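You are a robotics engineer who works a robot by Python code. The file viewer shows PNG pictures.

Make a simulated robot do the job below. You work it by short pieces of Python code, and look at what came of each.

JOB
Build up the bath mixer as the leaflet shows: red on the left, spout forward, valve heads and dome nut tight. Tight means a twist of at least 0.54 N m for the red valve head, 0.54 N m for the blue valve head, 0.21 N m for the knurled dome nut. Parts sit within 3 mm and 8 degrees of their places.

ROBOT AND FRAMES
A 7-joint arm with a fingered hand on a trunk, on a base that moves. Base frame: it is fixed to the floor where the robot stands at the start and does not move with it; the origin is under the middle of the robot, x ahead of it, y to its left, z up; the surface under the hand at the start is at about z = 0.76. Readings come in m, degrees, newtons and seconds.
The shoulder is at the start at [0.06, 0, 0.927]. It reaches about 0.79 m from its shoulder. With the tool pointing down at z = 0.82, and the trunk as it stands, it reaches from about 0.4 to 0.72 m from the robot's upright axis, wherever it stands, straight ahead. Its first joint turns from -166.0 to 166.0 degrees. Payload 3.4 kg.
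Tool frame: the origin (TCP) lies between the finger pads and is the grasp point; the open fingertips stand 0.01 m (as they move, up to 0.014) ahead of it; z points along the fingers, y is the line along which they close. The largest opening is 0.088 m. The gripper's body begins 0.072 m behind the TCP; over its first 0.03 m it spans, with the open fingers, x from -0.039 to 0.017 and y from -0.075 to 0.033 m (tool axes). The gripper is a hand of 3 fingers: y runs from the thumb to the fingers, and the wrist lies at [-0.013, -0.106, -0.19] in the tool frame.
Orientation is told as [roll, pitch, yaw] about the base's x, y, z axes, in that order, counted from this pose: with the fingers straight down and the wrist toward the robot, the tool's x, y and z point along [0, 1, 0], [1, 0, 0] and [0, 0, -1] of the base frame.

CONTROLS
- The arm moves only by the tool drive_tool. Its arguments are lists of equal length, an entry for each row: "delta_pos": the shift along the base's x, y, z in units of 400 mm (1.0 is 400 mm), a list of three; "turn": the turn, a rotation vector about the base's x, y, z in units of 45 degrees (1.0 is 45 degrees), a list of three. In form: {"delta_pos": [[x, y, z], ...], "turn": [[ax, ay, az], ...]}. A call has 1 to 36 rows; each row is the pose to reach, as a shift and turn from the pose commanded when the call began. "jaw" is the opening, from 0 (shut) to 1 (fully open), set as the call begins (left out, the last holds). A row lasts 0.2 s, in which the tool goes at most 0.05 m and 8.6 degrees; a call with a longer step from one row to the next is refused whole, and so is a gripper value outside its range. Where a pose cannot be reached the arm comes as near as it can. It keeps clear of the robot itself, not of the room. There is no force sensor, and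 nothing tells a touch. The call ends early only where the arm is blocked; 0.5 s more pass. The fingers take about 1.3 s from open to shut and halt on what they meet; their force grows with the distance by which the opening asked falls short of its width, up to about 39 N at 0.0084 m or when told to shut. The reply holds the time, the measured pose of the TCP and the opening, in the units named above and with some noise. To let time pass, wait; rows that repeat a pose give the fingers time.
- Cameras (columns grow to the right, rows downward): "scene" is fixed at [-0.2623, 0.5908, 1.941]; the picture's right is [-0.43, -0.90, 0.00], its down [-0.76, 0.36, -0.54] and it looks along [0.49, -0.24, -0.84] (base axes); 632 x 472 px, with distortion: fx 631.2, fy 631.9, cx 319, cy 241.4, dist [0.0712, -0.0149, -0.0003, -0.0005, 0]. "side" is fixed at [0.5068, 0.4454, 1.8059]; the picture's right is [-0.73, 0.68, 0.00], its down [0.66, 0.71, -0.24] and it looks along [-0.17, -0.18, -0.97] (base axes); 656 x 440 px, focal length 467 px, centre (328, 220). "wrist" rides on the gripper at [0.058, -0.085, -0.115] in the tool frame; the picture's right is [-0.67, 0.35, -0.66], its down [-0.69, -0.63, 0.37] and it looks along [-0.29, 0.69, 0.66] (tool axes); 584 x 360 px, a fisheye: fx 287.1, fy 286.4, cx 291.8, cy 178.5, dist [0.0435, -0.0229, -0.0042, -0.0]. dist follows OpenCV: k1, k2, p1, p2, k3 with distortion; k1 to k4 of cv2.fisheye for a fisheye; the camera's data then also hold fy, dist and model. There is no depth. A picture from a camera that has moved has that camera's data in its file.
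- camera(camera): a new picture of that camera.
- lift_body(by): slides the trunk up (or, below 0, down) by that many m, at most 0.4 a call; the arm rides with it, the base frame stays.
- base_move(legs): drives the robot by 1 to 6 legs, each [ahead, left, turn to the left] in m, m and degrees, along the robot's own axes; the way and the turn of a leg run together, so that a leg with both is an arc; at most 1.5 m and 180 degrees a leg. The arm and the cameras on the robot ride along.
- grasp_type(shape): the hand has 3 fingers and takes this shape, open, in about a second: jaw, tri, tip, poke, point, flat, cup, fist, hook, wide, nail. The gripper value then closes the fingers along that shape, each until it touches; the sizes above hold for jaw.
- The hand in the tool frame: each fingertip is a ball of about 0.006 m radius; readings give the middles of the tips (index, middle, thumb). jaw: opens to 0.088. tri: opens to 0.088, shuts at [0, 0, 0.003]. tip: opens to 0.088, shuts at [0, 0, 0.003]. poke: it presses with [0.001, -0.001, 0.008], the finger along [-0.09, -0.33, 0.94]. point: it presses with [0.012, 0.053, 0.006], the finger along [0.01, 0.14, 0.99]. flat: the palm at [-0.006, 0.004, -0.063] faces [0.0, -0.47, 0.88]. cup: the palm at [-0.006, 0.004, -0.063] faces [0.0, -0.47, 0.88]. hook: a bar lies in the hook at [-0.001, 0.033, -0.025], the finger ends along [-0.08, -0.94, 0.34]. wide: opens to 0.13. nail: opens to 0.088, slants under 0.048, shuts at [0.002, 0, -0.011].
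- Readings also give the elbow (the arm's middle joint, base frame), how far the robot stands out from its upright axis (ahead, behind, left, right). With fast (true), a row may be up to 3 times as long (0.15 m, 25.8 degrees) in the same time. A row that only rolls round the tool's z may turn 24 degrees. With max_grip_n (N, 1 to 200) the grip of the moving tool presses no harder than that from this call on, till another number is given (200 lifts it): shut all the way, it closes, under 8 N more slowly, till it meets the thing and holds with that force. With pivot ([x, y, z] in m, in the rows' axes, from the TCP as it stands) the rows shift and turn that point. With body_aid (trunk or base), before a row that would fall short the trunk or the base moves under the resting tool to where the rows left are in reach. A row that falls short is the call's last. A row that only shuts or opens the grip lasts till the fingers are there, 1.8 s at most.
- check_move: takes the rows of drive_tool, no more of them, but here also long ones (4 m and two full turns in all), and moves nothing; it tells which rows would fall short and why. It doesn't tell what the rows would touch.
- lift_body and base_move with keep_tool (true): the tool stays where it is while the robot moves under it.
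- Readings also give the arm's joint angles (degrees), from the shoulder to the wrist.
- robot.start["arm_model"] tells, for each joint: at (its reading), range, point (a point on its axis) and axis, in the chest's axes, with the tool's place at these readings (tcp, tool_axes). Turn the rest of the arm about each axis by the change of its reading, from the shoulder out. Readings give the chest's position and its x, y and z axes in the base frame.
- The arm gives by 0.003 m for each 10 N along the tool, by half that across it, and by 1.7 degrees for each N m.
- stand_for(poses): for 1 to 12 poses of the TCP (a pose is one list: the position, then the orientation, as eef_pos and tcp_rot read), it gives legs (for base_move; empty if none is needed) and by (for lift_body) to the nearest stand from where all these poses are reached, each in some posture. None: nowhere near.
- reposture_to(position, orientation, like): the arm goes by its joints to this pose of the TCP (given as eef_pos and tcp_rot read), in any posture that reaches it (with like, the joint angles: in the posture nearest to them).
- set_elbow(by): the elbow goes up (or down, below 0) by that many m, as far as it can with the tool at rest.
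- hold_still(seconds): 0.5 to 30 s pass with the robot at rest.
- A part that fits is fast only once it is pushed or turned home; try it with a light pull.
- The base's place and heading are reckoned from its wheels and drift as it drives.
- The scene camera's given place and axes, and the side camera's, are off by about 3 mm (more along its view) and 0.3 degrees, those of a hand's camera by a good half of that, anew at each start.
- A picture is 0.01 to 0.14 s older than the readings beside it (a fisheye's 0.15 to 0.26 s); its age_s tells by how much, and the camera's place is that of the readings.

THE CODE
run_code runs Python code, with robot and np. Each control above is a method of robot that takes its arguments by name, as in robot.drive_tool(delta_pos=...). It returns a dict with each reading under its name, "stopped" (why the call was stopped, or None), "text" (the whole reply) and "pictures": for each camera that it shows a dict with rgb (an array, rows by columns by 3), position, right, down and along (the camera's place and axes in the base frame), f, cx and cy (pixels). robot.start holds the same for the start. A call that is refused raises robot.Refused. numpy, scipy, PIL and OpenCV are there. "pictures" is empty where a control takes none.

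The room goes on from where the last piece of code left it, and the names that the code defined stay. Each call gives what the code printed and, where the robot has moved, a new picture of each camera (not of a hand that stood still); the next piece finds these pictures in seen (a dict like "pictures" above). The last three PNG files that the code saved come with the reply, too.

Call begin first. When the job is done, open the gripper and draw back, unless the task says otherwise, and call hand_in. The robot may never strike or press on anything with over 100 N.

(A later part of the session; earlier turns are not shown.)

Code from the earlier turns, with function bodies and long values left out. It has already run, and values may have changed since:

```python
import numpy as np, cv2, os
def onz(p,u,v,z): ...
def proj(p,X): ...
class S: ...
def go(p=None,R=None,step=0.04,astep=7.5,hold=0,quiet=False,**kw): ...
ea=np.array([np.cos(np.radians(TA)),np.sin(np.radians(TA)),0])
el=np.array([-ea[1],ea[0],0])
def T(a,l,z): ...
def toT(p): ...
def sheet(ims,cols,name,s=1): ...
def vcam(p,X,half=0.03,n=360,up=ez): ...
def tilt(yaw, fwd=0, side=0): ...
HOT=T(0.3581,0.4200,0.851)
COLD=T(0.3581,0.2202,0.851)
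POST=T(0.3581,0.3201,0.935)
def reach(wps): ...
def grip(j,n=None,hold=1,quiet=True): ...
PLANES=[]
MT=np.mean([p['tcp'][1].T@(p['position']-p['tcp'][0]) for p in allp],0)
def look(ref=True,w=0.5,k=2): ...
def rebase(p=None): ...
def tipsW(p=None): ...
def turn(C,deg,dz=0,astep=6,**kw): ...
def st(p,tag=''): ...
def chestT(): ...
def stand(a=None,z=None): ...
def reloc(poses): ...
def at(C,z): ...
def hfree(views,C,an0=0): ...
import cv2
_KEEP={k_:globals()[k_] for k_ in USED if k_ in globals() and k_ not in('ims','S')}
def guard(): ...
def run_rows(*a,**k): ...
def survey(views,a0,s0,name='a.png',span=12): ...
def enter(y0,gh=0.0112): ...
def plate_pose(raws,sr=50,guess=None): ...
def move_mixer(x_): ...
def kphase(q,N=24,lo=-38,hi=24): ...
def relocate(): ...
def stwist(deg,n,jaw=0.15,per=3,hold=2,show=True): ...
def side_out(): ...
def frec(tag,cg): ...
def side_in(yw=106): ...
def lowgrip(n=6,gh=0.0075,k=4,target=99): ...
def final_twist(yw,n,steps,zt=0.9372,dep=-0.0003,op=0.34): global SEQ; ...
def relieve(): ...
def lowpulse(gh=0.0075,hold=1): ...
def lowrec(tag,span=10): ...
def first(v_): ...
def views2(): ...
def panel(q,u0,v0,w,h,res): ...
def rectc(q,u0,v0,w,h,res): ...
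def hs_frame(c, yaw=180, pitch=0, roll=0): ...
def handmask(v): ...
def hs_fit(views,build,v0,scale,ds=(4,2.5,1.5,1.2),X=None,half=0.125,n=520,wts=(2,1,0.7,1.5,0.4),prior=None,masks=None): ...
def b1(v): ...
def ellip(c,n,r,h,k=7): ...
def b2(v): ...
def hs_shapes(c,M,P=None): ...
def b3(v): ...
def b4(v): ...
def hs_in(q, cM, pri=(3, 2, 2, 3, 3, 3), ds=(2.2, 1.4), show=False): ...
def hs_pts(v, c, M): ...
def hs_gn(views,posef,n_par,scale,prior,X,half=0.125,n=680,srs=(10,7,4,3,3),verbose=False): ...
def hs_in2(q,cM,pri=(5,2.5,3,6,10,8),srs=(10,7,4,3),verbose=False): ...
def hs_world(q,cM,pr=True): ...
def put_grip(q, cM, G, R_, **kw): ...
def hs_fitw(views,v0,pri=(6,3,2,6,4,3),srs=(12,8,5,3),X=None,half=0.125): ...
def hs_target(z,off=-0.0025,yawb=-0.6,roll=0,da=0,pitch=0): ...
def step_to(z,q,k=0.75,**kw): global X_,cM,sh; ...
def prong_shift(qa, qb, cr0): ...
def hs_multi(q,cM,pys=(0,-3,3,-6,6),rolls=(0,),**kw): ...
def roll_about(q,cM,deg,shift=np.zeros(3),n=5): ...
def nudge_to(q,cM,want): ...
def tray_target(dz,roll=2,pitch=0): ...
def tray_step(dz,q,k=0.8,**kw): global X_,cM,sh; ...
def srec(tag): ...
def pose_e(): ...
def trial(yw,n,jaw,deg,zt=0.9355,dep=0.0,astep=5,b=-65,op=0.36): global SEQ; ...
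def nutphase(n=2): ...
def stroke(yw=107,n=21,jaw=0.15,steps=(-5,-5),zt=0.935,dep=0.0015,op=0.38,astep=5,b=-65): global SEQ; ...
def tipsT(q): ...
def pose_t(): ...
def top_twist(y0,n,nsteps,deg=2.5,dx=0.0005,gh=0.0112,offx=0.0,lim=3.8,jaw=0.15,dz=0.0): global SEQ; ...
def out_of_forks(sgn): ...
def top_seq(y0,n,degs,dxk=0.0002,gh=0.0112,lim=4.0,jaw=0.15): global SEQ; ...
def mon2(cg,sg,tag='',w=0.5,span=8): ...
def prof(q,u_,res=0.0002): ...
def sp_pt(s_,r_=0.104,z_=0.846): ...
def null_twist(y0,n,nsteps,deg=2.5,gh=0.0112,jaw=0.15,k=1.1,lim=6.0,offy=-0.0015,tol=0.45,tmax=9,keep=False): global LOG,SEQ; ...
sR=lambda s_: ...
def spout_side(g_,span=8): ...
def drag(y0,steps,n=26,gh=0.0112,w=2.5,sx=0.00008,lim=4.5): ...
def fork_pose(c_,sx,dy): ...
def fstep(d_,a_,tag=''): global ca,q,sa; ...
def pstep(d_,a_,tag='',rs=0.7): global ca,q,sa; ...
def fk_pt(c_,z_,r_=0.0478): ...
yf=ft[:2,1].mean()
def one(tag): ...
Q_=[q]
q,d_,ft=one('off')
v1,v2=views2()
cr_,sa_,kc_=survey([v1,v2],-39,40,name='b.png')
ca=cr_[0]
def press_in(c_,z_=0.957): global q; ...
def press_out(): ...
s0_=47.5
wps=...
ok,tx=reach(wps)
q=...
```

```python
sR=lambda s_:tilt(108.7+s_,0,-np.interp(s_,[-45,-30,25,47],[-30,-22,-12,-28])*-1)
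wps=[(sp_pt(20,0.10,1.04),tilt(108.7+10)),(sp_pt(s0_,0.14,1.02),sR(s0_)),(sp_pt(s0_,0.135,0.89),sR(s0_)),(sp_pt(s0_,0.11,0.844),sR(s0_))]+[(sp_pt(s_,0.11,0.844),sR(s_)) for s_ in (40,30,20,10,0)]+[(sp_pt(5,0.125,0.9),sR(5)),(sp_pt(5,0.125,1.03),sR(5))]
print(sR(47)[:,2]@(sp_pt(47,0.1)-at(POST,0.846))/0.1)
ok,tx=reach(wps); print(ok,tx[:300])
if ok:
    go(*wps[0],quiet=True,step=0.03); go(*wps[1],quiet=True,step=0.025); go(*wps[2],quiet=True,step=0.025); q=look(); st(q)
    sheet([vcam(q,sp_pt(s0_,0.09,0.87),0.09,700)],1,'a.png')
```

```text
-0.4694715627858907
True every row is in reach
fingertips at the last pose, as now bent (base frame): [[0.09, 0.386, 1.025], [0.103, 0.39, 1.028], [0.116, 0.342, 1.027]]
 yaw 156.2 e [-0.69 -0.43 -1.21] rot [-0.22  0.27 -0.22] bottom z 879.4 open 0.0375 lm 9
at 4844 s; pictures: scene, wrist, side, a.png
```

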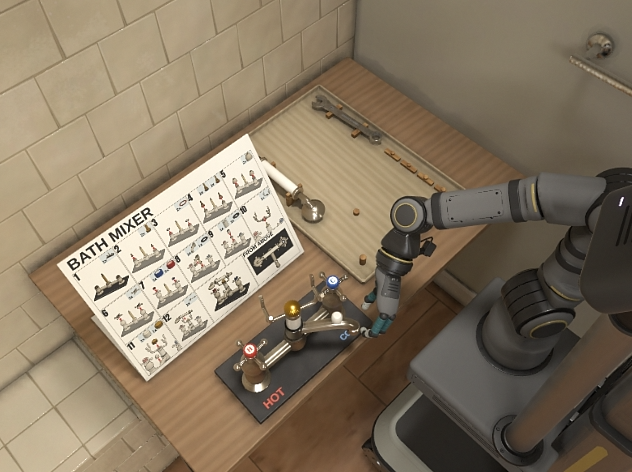

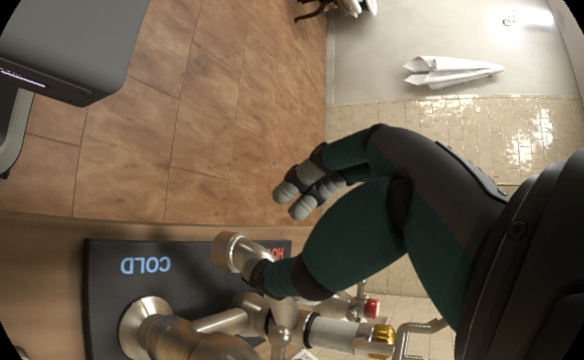

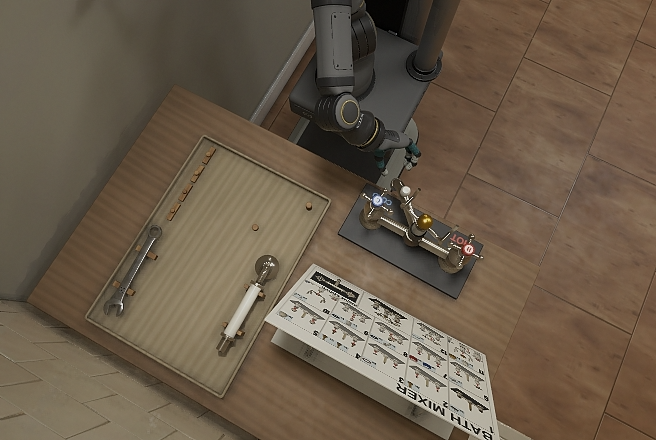

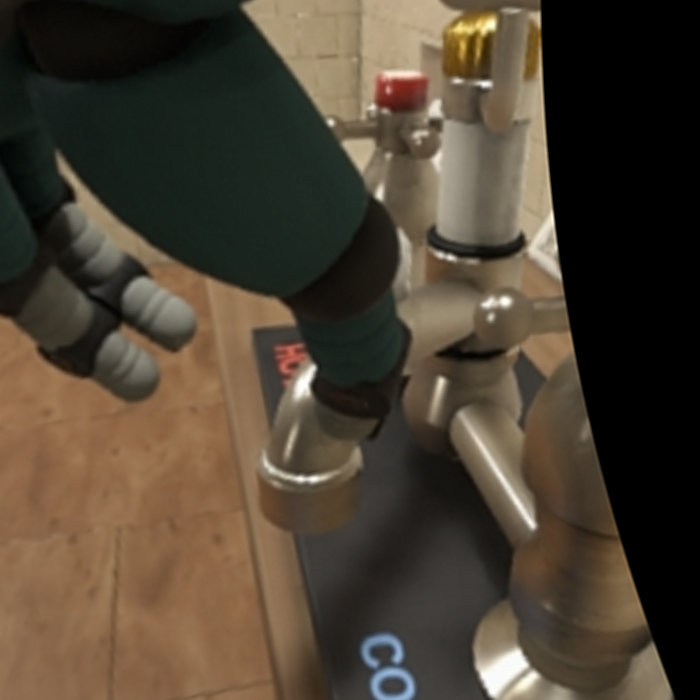

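```python
go(sp_pt(s0_,0.11,0.844),sR(s0_),quiet=True,step=0.012); q=look(); st(q); ims_=[vcam(q,sp_pt(s0_,0.09,0.87),0.09,600)]
assert not S.last['stopped']
def sp_swing(sa_,sb_,astep=2):
    n_=int(np.ceil(abs(sb_-sa_)/astep)); return run_rows([(sp_pt(s_,0.11,0.844),sR(s_)) for s_ in np.linspace(sa_,sb_,n_+1)[1:]],True)
sp_swing(47.5,25); q=look(); st(q); print(S.last['stopped'],S.last['fingertips']); ims_.append(vcam(q,sp_pt(29,0.09,0.87),0.09,600))
if not S.last['stopped'] and abs(S.last['fingertips'][2][0])<0.004:
    sp_swing(25,4); q=look(); st(q); print(S.last['stopped'],S.last['fingertips']); ims_.append(vcam(q,sp_pt(8,0.09,0.87),0.09,600))
    if not S.last['stopped']:
        sp_swing(4,7.5); go(sp_pt(7.5,0.125,0.9),S.R,quiet=True,step=0.015); go(sp_pt(7.5,0.125,1.03),S.R,quiet=True,step=0.03)
        go(sp_pt(0,0.08,1.04),tilt(90),quiet=True,step=0.03)
        v1,v2=views2(); cr_,sa_,kc_=survey([v1,v2],-48,8,span=18,name='b.png')
sheet(ims_,3,'a.png')
```

```text
yaw 156.2 e [ 0.14  0.29 -0.24] rot [-0.16  0.29 -0.17] bottom z 834.4 open 0.0375 lm 9
 yaw 133.7 e [ 6.22 -3.42 -0.51] rot [ 0.08  0.05 -0.  ] bottom z 833.2 open 0.0356 lm 3
None [[0.0069, 0.0246, 0.0027], [-0.0072, 0.0241, 0.0033], [-0.0012, -0.0278, 0.0017]]
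 yaw 112.7 e [ 2.57 -2.97 -1.55] rot [0.2  0.19 0.18] bottom z 832.3 open 0.0331 lm 1
None [[0.0069, 0.0246, 0.0027], [-0.0072, 0.0241, 0.0033], [0.0016, -0.0235, 0.002]]
cradle ang -65.3 lean a -2.9 l 2.0 score 0.31
spout ang 2.0 r 80.0 knob z 882.7 score 0.24
at 4864 s; pictures: scene, wrist, side, b.png, a.png
```

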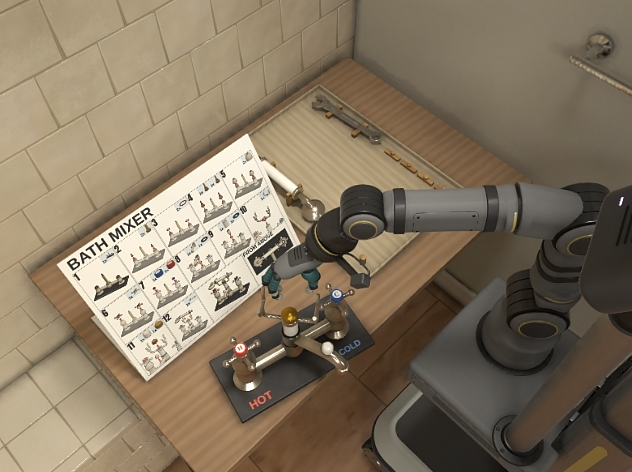

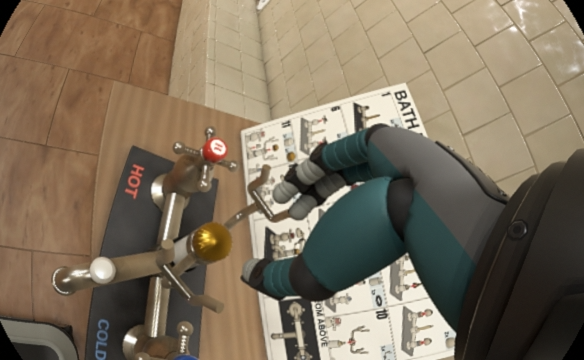

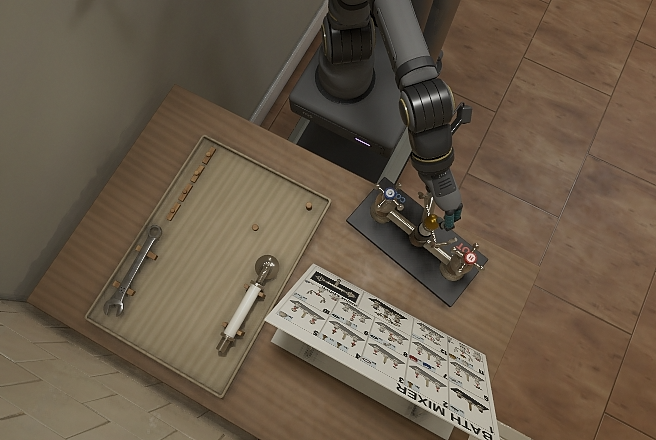

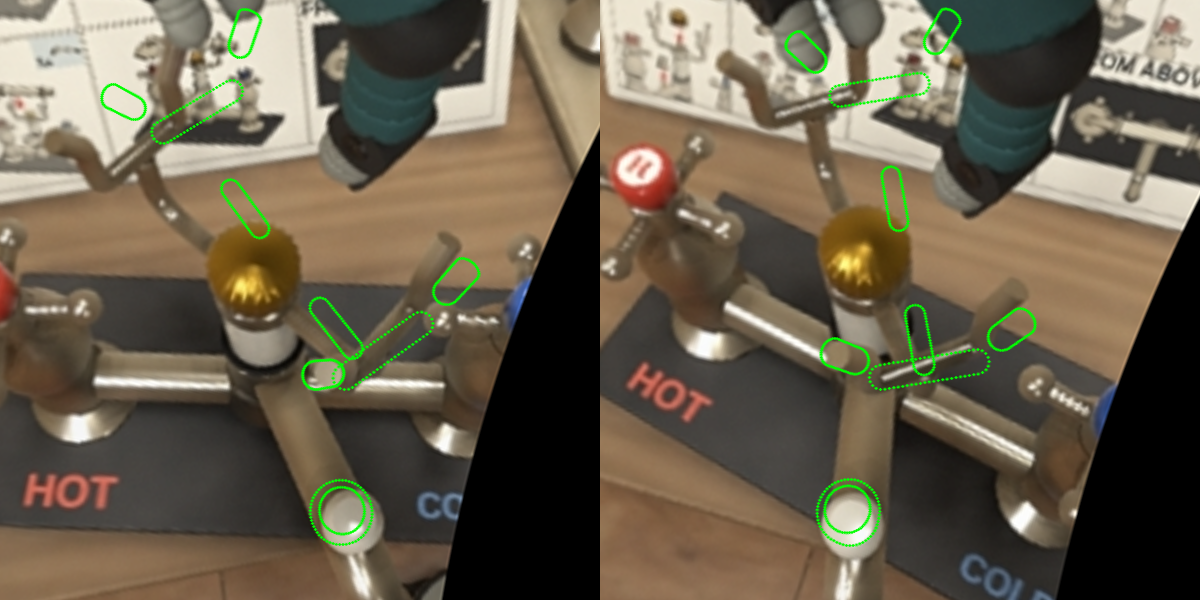

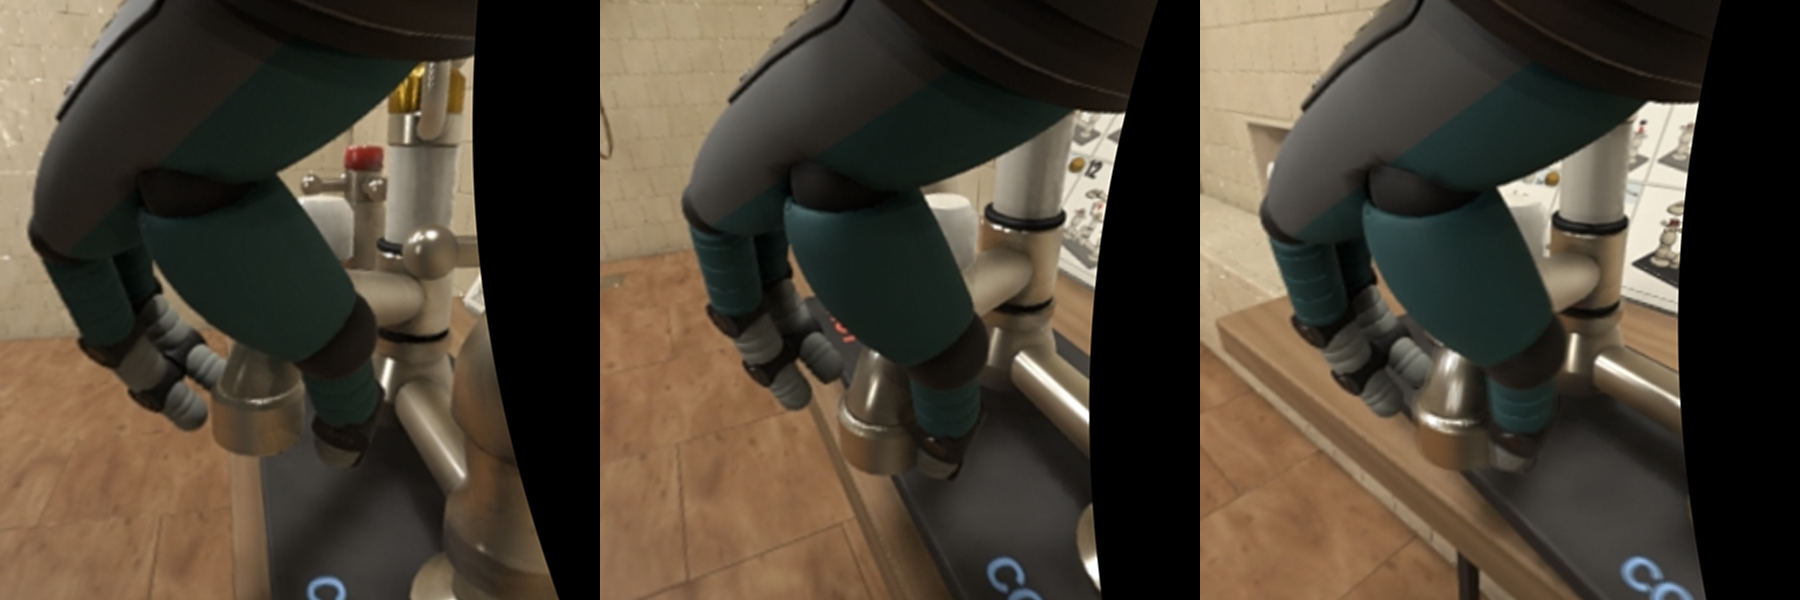

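```python
sd=seen['side']
def cappos(q,C,col):
    v_=vcam(q,at(C,0.911),0.05,400); im=v_['rgb'].astype(float)
    m_=(im[...,0]>1.9*im[...,1])&(im[...,0]>110) if col=='r' else (im[...,2]>1.5*im[...,0])&(im[...,2]>80)
    m_=cv2.morphologyEx(m_.astype(np.uint8),cv2.MORPH_CLOSE,np.ones((45,45))); I,J=np.nonzero(m_); 
    return onz(v_,(J.mean(),I.mean()),0.908),len(I)
try:
    h_,n1=cappos(sd,HOT,'r'); c_,n2=cappos(sd,COLD,'b'); print(n1,n2,(toT(h_)-toT(HOT))*1000,(toT(c_)-toT(COLD))*1000)
    d1=h_-c_; d0=HOT-COLD; ang=np.degrees(np.arctan2(d1[1],d1[0])-np.arctan2(d0[1],d0[0])); sh_=(h_+c_)/2-POST; print(ang,sh_*1000)
except Exception as e: print(repr(e))
```

```text
TypeError("onz() missing 1 required positional argument: 'z'")
at 4864 s; pictures: none, as the robot has not moved
```

```python
def cappos(q,C,col):
    v_=vcam(q,at(C,0.911),0.05,400); im=v_['rgb'].astype(float)
    m_=(im[...,0]>1.9*im[...,1])&(im[...,0]>110) if col=='r' else (im[...,2]>1.3*im[...,0])&(im[...,2]>80)
    m_=cv2.morphologyEx(m_.astype(np.uint8),cv2.MORPH_CLOSE,np.ones((45,45))); I,J=np.nonzero(m_); 
    return onz(v_,J.mean(),I.mean(),0.908),len(I)
h_,n1=cappos(sd,HOT,'r'); c_,n2=cappos(sd,COLD,'b'); print(n1,n2,((toT(h_)-toT(HOT))*1000).round(1),((toT(c_)-toT(COLD))*1000).round(1))
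d1=h_-c_; d0=HOT-COLD; ang=np.degrees(np.arctan2(d1[1],d1[0])-np.arctan2(d0[1],d0[0])); sh_=(h_+c_)/2-POST; print(ang,sh_*1000,np.linalg.norm(d1))
for q_ in (v1,v2):
    X_,n_=cappos(q_,h_,'r'); print(((toT(X_)-toT(HOT))*1000).round(1),n_)
print(toT(PLANES[1][0]),PLANES[1][3:5])
```

```text
1407 2547 [17.6  9.2 57. ] [-23.   21.6  57. ]
-12.239042963021557 [ -7.4891  13.767  -27.    ] 0.19282172288636187
[10.   8.2 57. ] 4053
[ 9.3  6.  57. ] 3481
[0.3294 0.4817 0.7729] (0.33, 0.06)
at 4864 s; pictures: none, as the robot has not moved
```

```python
g_=-0.0103*ea+0.009*el; move_mixer([g_[0],g_[1],-11.7])
qs_=relocate()
x_,qs_=plate_pose(qs_); move_mixer(x_)
cr_,sa_,kc_=survey(qs_[:2],-50,5,span=18)
print('rel. mixer: cradle %.1f spout %.1f'%(cr_[0]-S.MA,sa_-S.MA))
```

```text
post [0.3331 0.3304 0.935 ] from start [-25.   10.3   0. ] MA -13.18
view 84 plate marks 18
view 39 plate marks 18
view 120 plate marks 17
shift a,l mm [4.48 3.55] rot 0.61 med res 0.2
post [0.3376 0.3339 0.935 ] from start [-20.5  13.8   0. ] MA -12.56
view 84 plate marks 18
view 39 plate marks 18
view 121 plate marks 17
shift a,l mm [-0.05  0.05] rot -0.05 med res 0.19
post [0.3376 0.334  0.935 ] from start [-20.5  13.9   0. ] MA -12.62
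cradle ang -52.3 lean a 0.1 l -0.3 score 0.44
spout ang 13.0 r 80.1 knob z 883.2 score 0.78
rel. mixer: cradle -39.7 spout 25.6
at 4870 s; pictures: scene, wrist, side, a.png
```

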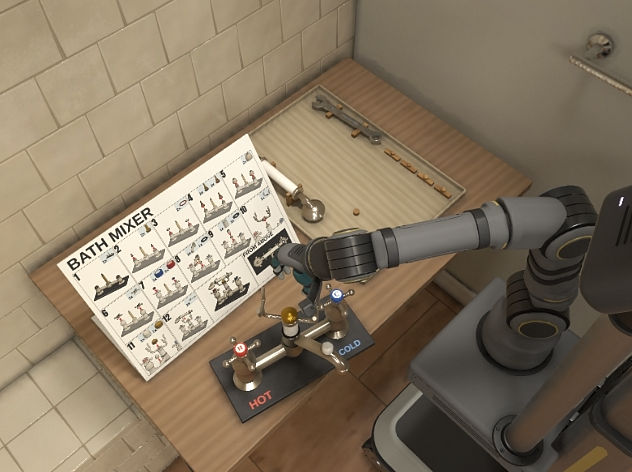

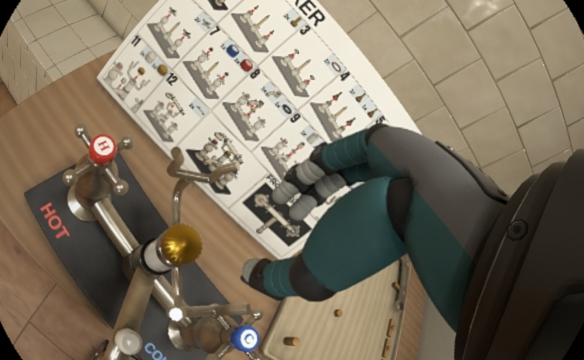

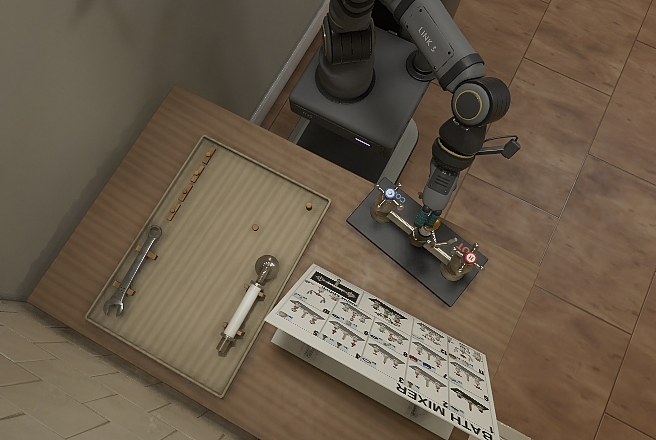

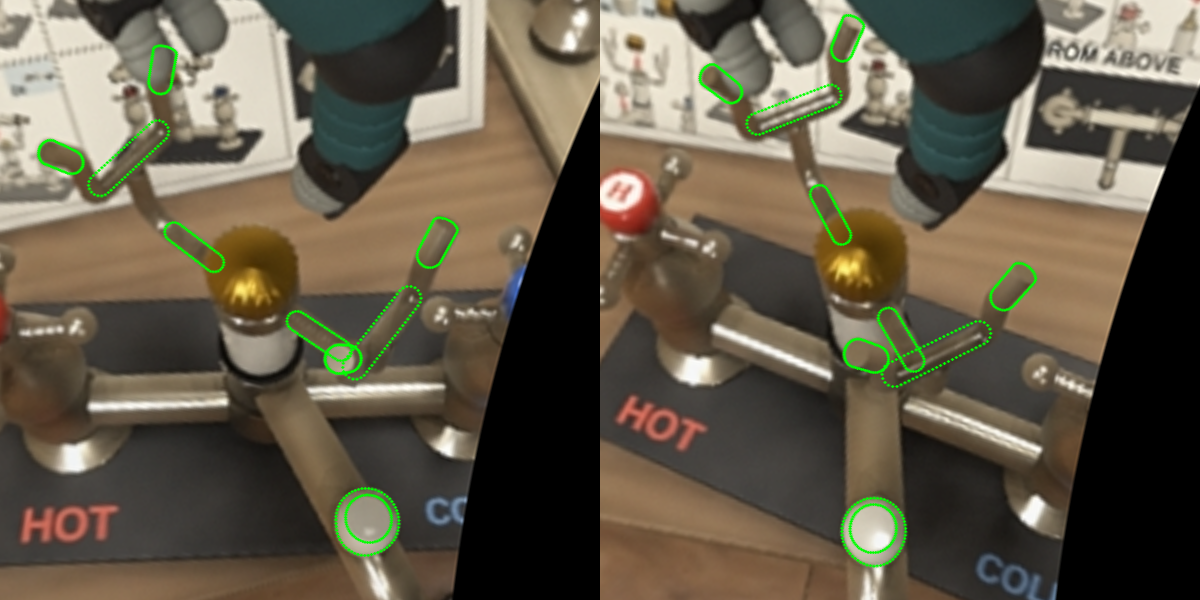

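```python
vh=hfree(qs_,HOT,S.MA+3)[0]; vc_=hfree([qs_[0],qs_[2]],COLD,S.MA-4)[0]
S.cra=-52.3
q=enter(10,0.0125); p_=[kphase(q)[:2]]
for _ in range(2): q=look(); p_.append(kphase(q)[:2])
print(np.round(p_,3),'offset from old stop',((np.array(p_)[:,0]-(S.MA+1.29)-4.83+7.5)%15-7.5).round(2))
sheet([vcam(q,at(POST,0.90),0.06,700)],1,'a.png')
go(at(POST,1.018),S.R,step=0.02,quiet=True)
```

```text
handle [ -0.7  -1.3 883.7] arms -7.8 score 0.32
handle [  4.2   0.3 879.9] arms -11.5 score 0.24
Traceback (most recent call last):
  File "code284", line 2, in enter
    go(at(POST,1.015),tilt(y0),quiet=True)
    ~~^^^^^^^^^^^^^^^^^^^^^^^^^^^^^^^^^^^^
  File "code4", line 41, in go
    return run_rows(rows,quiet,**kw)
  File "code243", line 9, in run_rows
    guard(); return _rr(*a,**k)
    ~~~~~^^
  File "code243", line 6, in guard
    if bad: raise RuntimeError('overwritten: %s'%bad)
            ^^^^^^^^^^^^^^^^^^^^^^^^^^^^^^^^^^^^^^^^^
RuntimeError: overwritten: ['vh']
at 4870 s; pictures: none, as the robot has not moved
```

```python
vh=_KEEP['vh']; guard()
q=enter(10,0.0125); p_=[kphase(q)[:2]]
for _ in range(2): q=look(); p_.append(kphase(q)[:2])
print(np.round(p_,3),'offset from old stop',((np.array(p_)[:,0]-(S.MA+1.29)-4.83+7.5)%15-7.5).round(2))
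sheet([vcam(q,at(POST,0.90),0.06,700)],1,'a.png')
go(at(POST,1.018),S.R,step=0.02,quiet=True)
```

```text
open: nut z 926.67 x 0.5 s 0.48
[[-4.937  0.025]
 [-5.009  0.025]
 [-4.904  0.024]] offset from old stop [1.56 1.49 1.59]
at 4876 s; pictures: scene, wrist, side, a.png
```

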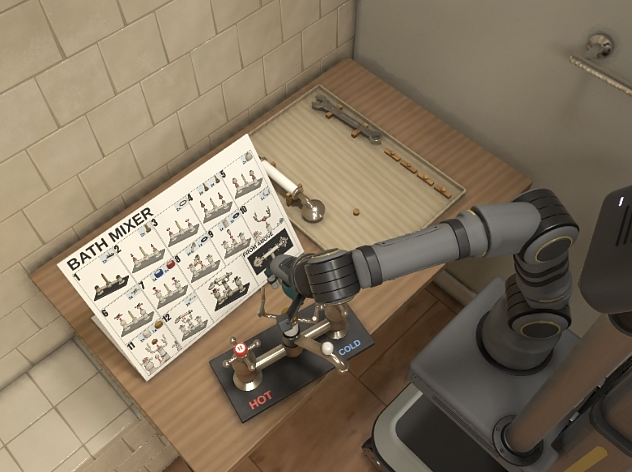

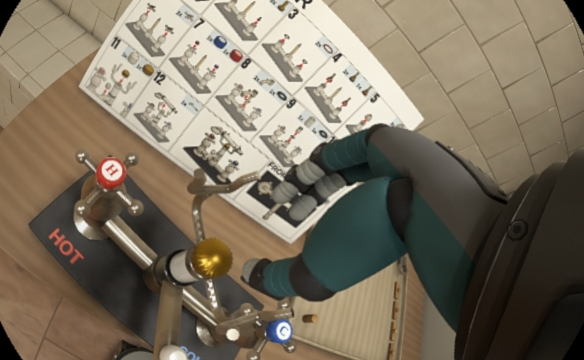

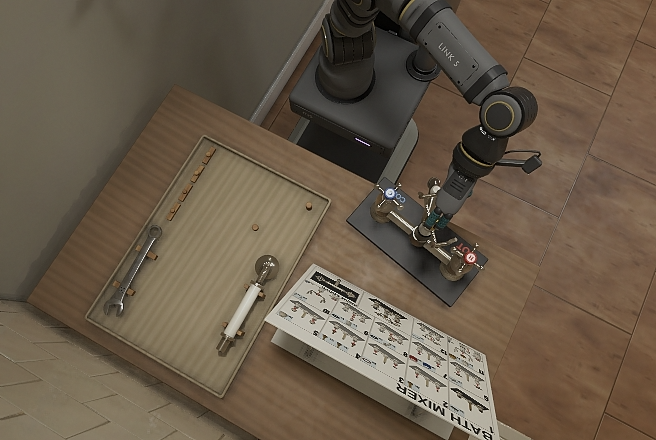

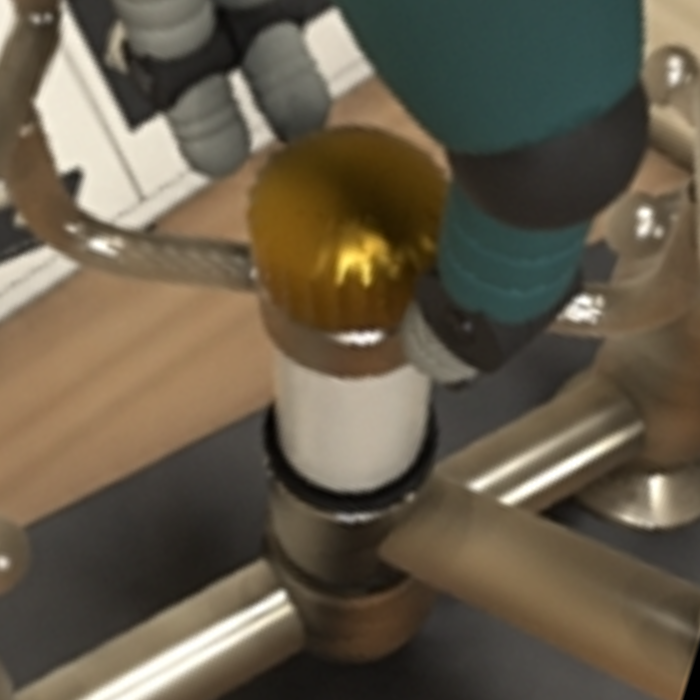

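```python
go(T(0.30,0.25,1.03),tilt(30),quiet=True); qa=look()
go(T(0.33,0.27,1.03),tilt(60),quiet=True); qb=look()
ims_=[]
for q_ in (qa,qb,seen['scene'] if False else qs_[2]):
    O_=T(0.44,0.53,0.7729); res=0.0006; J,I=np.meshgrid(np.arange(680),np.arange(400))
    Wp=O_-el*res*J[...,None]-ea*res*I[...,None]; uv=proj(q_,Wp.reshape(-1,3)).reshape(400,680,2).astype(np.float32)
    im=cv2.remap(np.ascontiguousarray(q_['rgb']),uv[...,0],uv[...,1],cv2.INTER_CUBIC)
    for a_ in np.arange(0.22,0.44,0.02): cv2.line(im,(0,int((0.44-a_)/res)),(12,int((0.44-a_)/res)),(0,255,0),1); cv2.putText(im,'%.2f'%a_,(14,int((0.44-a_)/res)+4),0,0.35,(0,255,0))
    for l_ in np.arange(0.14,0.53,0.04): cv2.line(im,(int((0.53-l_)/res),388),(int((0.53-l_)/res),400),(0,255,0),1); cv2.putText(im,'%.2f'%l_,(int((0.53-l_)/res)-12,385),0,0.35,(0,255,0))
    ims_.append(im)
sheet(ims_[:2]+[ims_[2]],2,'a.png',1.4)
```

```text
at 4879 s; pictures: scene, wrist, side, a.png
```

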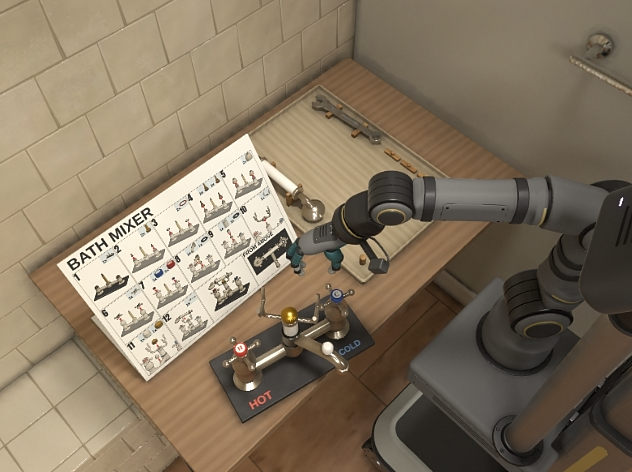

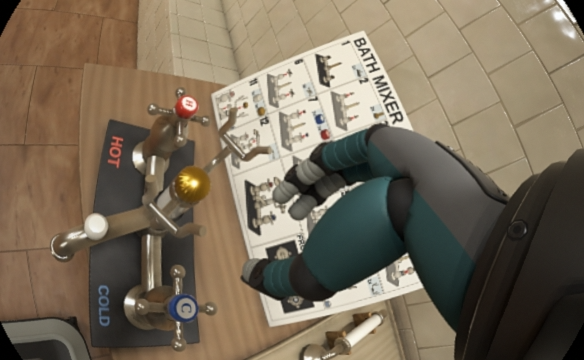

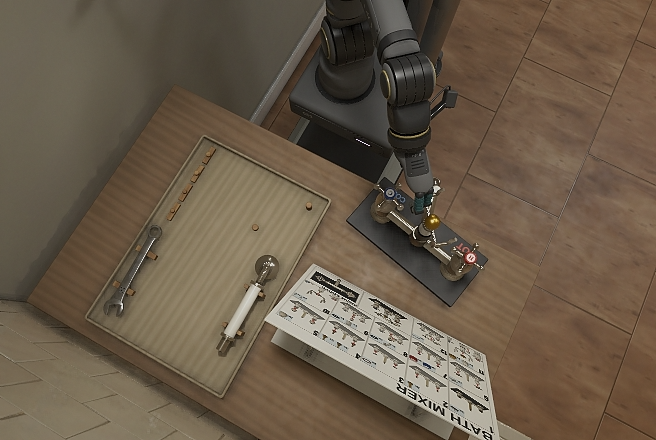

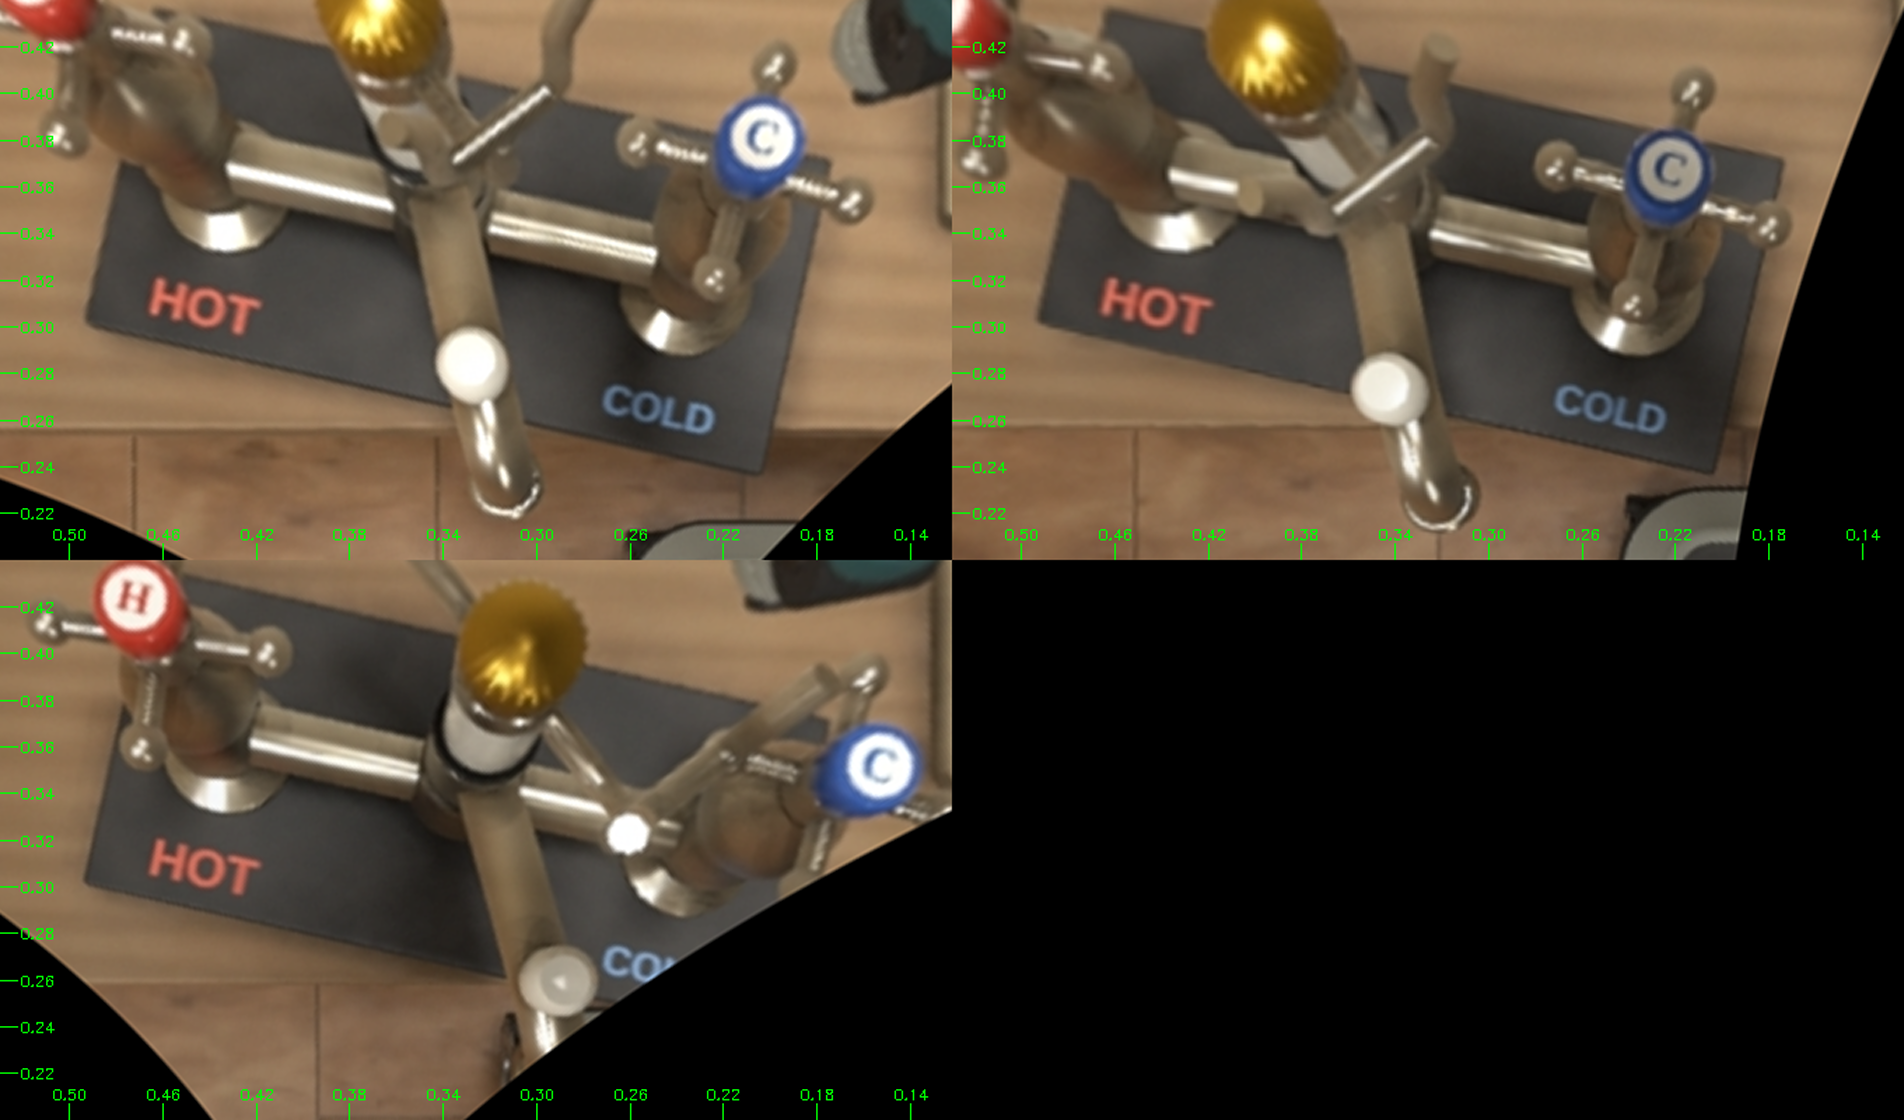

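```python
def plate_pt(u,w,z=0.769):
    m_=np.radians(S.MA); U=np.cos(m_)*ea+np.sin(m_)*el; W_=-np.sin(m_)*ea+np.cos(m_)*el
    return at(POST,z)+u*U+w*W_
print(toT(plate_pt(-0.0685,-0.1485)),toT(plate_pt(0.0685,0.1485)),chestT())
P0=plate_pt(-0.0685-0.025,-0.118); P1=P0+0.05*ea
for yw in (110,125,140,155):
    for sd_ in (-12,-22):
        R_=tilt(yw,0,sd_); ok,tx=reach([(at(P0,1.03),R_),(at(P0,0.9),R_),(P0,R_),(P1,R_)]); print(yw,sd_,ok,'' if ok else tx[:110])
```

```text
[0.2383 0.204  0.769 ] [0.4368 0.4639 0.769 ] [-0.0127 -0.0002  0.9303]
110 -12 False would fall short: row 3 (row 3: joint 4 at its end (1 is at the shoulder); short by 0.092 m and 0.0 degrees; a
110 -22 False would fall short: row 3, 4 (row 3: joint 4 at its end (1 is at the shoulder); short by 0.132 m and 0.0 degrees
125 -12 False would fall short: row 3 (row 3: joint 4 at its end (1 is at the shoulder); short by 0.043 m and 0.0 degrees; a
125 -22 False would fall short: row 3, 4 (row 3: joint 4 at its end (1 is at the shoulder); short by 0.115 m and 0.0 degrees
140 -12 True 
140 -22 False would fall short: row 3 (row 3: joint 4 at its end (1 is at the shoulder); short by 0.066 m and 0.0 degrees; a
155 -12 True 
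155 -22 True
at 4879 s; pictures: scene, wrist, side
```

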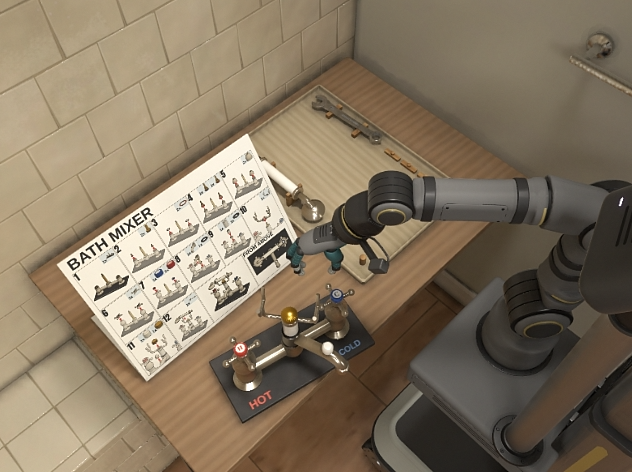

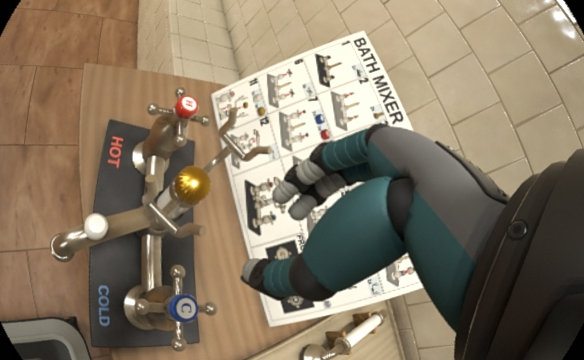

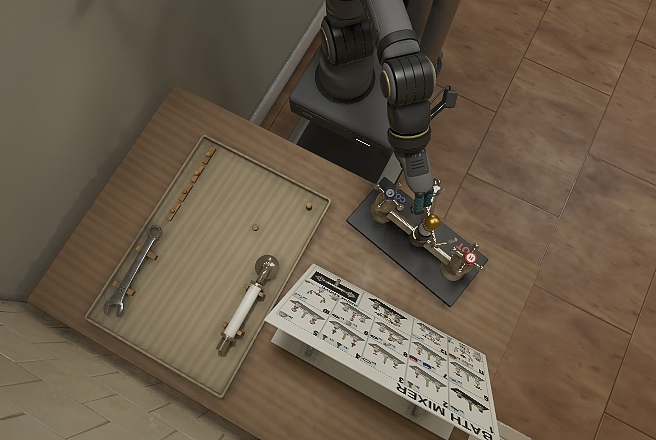

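```python
go(T(0.36,0.27,1.06),tilt(50),quiet=True)
stand(a=-0.135)
reloc([(at(POST,1.04),tilt(45)),(at(POST,1.04),tilt(20)),(at(POST,1.04)+0.03*ea-0.05*el,tilt(30))])
for yw in (100,110,125):
    for sd_ in (-15,-25):
        R_=tilt(yw,0,sd_); ok,tx=reach([(at(P0,1.03),R_),(at(P0,0.9),R_),(P0,R_),(P1,R_)]); print(yw,sd_,ok,'' if ok else tx[:110])
```

```text
base None
chest [-0.1312  0.0012  0.9294]
95 0.031 [ 1.4 -0.6 -1.5] [ 0.01 -0.08 -0.03]
133 0.039 [-0.4 -1.  -0. ] [ 0.01 -0.19 -0.07]
144 0.039 [-0.3 -1.2  0.4] [ 0.12 -0.15 -0.06]
G [ 0.      0.     -0.2367] g [-0.0002 -0.001  -0.0003] chest T [-0.131   0.0009  0.9291]
100 -15 True 
100 -25 True 
110 -15 True 
110 -25 True 
125 -15 True 
125 -25 True
at 4888 s; pictures: scene, wrist, side
```

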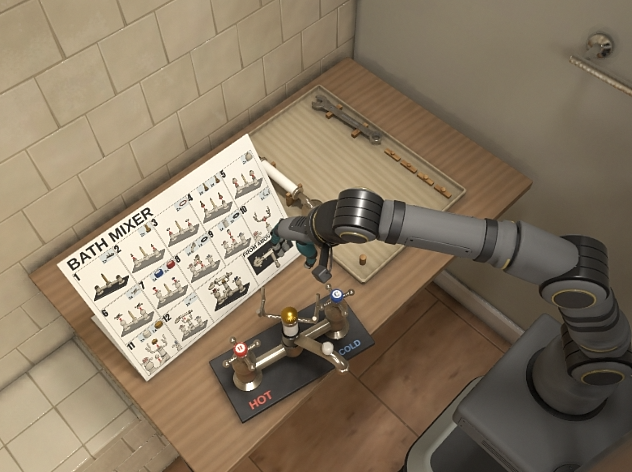

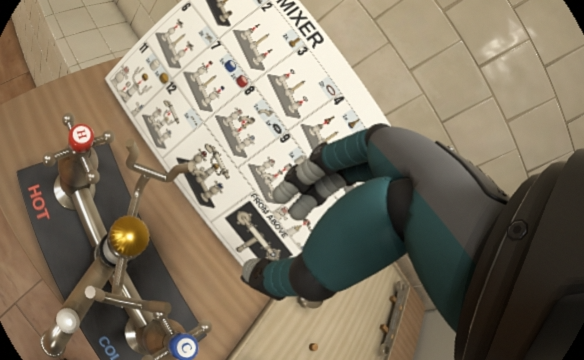

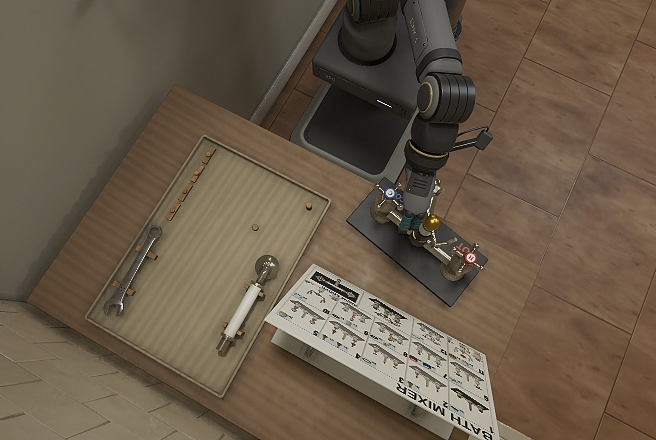

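```python
grip(0.12,n=30,hold=3); print(S.last['fingertips'])
pd=np.cos(np.radians(-14))*ea+np.sin(np.radians(-14))*el
Rp=tilt(108,0,-45); C0=at(COLD,0.794)
wps=[(at(C0-0.11*pd,1.04),tilt(100,0,-10)),(at(C0-0.11*pd,0.98),Rp),(at(C0-0.10*pd,0.83),Rp),(C0-0.07*pd,Rp),(C0-0.037*pd,Rp)]
ok,tx=reach(wps+[(C0+0.025*pd,tilt(119,0,-45))]); print(ok,tx[:200])
for w_ in wps: print(toT(w_[0]).round(3),'cam',toT(w_[0]+w_[1]@MT).round(3),'wrist',toT(w_[0]+w_[1]@np.array([-0.013,-0.106,-0.19])).round(3))
if ok:
    for w_ in wps[:4]: go(*w_,quiet=True,step=0.025)
    q=look(); st(q); sheet([vcam(q,at(COLD,0.82),0.09,700)],1,'a.png')
```

```text
[[0.0072, 0.0105, 0.0031], [-0.0071, 0.0105, 0.0025], [-0.0003, -0.0124, 0.0029]]
True every row is in reach
fingertips at the last pose, as now bent (base frame): [[0.24, 0.338, 0.787], [0.248, 0.343, 0.797], [0.255, 0.32, 0.792]]
[0.209 0.263 1.04 ] cam [0.121 0.193 1.14 ] wrist [0.173 0.161 1.229]
[0.209 0.263 0.98 ] cam [0.088 0.182 1.019] wrist [0.083 0.159 1.124]
[0.219 0.261 0.83 ] cam [0.098 0.179 0.869] wrist [0.092 0.156 0.974]
[0.248 0.253 0.794] cam [0.127 0.172 0.833] wrist [0.121 0.149 0.938]
[0.28  0.245 0.794] cam [0.159 0.164 0.833] wrist [0.153 0.141 0.938]
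Traceback (most recent call last):
  File "code536", line 8, in <module>
    for w_ in wps[:4]: go(*w_,quiet=True,step=0.025)
                       ~~^^^^^^^^^^^^^^^^^^^^^^^^^^^
  File "code4", line 41, in go
    return run_rows(rows,quiet,**kw)
  File "code243", line 9, in run_rows
    guard(); return _rr(*a,**k)
    ~~~~~^^
  File "code243", line 6, in guard
    if bad: raise RuntimeError('overwritten: %s'%bad)
            ^^^^^^^^^^^^^^^^^^^^^^^^^^^^^^^^^^^^^^^^^
RuntimeError: overwritten: ['Rp']
at 4889 s; pictures: scene, wrist, side
```

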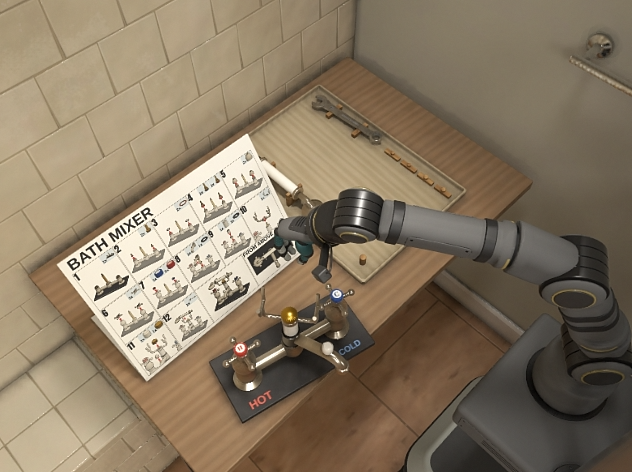

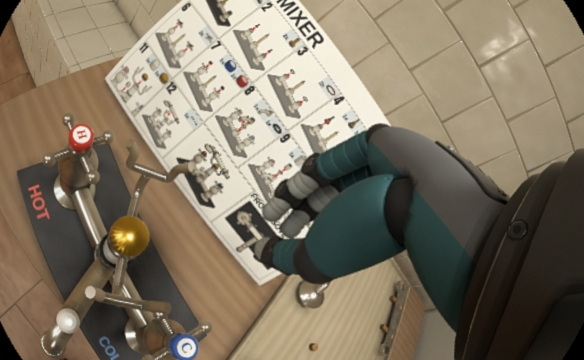

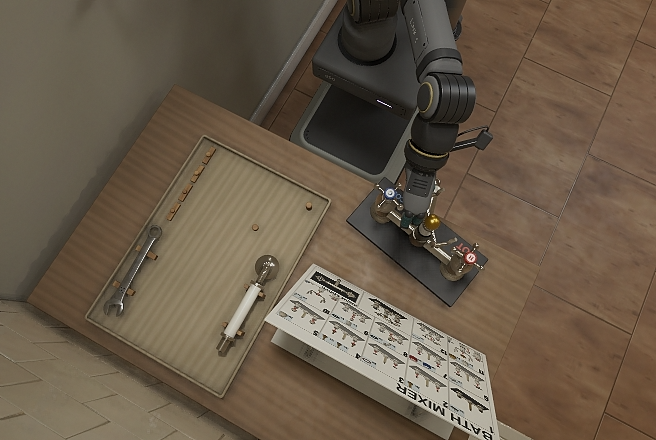

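```python
Rp=_KEEP['Rp']; guard()
RP_=tilt(108,0,-45)
wps=[(T(0.21,0.232,1.04),tilt(100,0,-10)),(T(0.21,0.232,0.98),RP_),(T(0.215,0.232,0.83),RP_),(T(0.245,0.236,0.796),RP_),(T(0.275,0.243,0.794),RP_)]
ok,tx=reach(wps); print(ok,tx[:200])
if ok:
    for w_ in wps[:4]: go(*w_,quiet=True,step=0.025)
    q=look(); st(q); ims_=[vcam(q,at(COLD,0.82),0.09,600)]
    go(*wps[4],quiet=True,step=0.015); q=look(); st(q); ims_.append(vcam(q,at(COLD,0.81),0.06,600))
    print([toT(t_).round(4) for t_ in tipsW(q)],toT(COLD)); sheet(ims_,2,'a.png')
```

```text
False would fall short: row 3, 4 (row 3: joint 4 at its end (1 is at the shoulder); short by 0.065 m and 0.0 degrees; another posture of the arm reaches the last pose; with body_aid the robot looks for a pl
at 4889 s; pictures: scene, wrist, side
```

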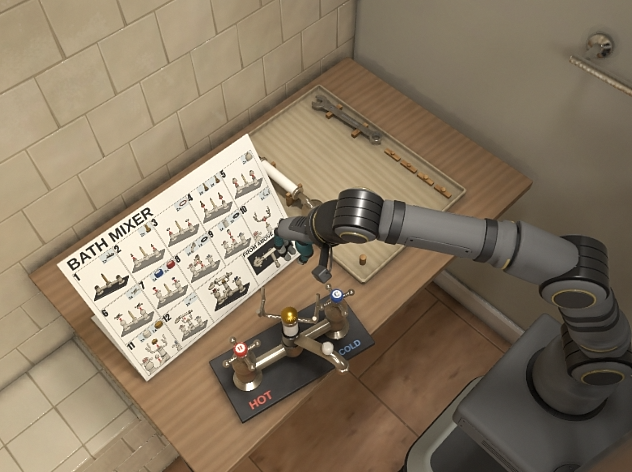

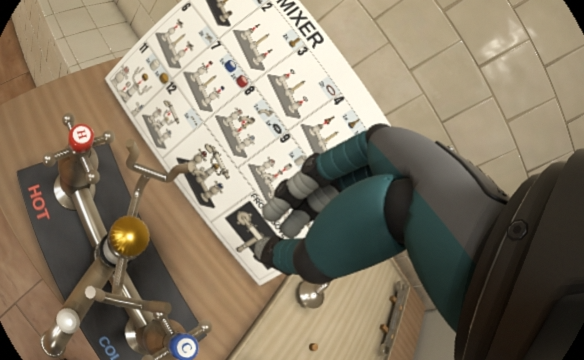

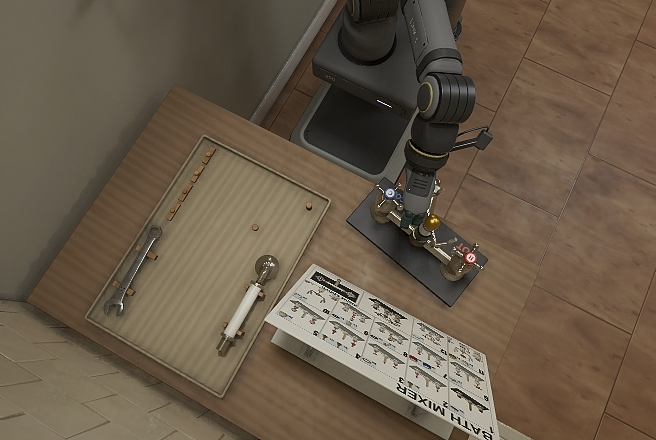

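```python
go(T(0.36,0.27,1.06),tilt(50),quiet=True)
stand(a=-0.195)
reloc([(at(POST,1.04),tilt(45)),(at(POST,1.04),tilt(20)),(at(POST,1.04)+0.03*ea-0.05*el,tilt(30))])
wps=[(T(0.225,0.232,1.04),tilt(100,0,-10)),(T(0.225,0.232,0.98),RP_),(T(0.228,0.232,0.83),RP_),(T(0.25,0.236,0.796),RP_),(T(0.275,0.243,0.794),RP_)]
ok,tx=reach(wps+[(C0+0.025*pd,tilt(119,0,-45))]); print(ok,tx[:200])
if ok:
    for w_ in wps[:4]: go(*w_,quiet=True,step=0.025)
    q=look(); st(q); ims_=[vcam(q,at(COLD,0.82),0.09,600)]
    go(*wps[4],quiet=True,step=0.015); q=look(); st(q); ims_.append(vcam(q,at(COLD,0.81),0.06,600))
    print([toT(t_).round(4) for t_ in tipsW(q)],toT(COLD)); sheet(ims_,2,'a.png')
```

```text
base None
chest [-0.1951  0.0003  0.9289]
95 0.035 [-0.5 -0.   1.7] [ 0.1  -0.08 -0.08]
132 0.037 [-0.6 -0.2 -0.1] [ 0.02 -0.15 -0.07]
144 0.038 [-1.8  0.2  1. ] [ 0.05 -0.09 -0.01]
G [ 0.      0.     -0.2905] g [-0.0016 -0.0008  0.0005] chest T [-0.1959  0.0013  0.9297]
True every row is in reach
fingertips at the last pose, as now bent (base frame): [[0.24, 0.338, 0.786], [0.249, 0.343, 0.796], [0.256, 0.32, 0.791]]
 yaw 108.0 e [-0.92 -0.61 -0.65] rot [-0.13  0.03  0.09] bottom z 787.8 open 0.0103 lm 10
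 yaw 108.0 e [-0.89 -0.12 -0.78] rot [-0.17  0.02  0.12] bottom z 785.6 open 0.0103 lm 6
[array([0.2713, 0.2537, 0.7859]), array([0.281 , 0.2536, 0.7964]), array([0.2763, 0.2307, 0.7914])] [0.3157 0.2365 0.851 ]
at 4907 s; pictures: scene, wrist, side, a.png
```

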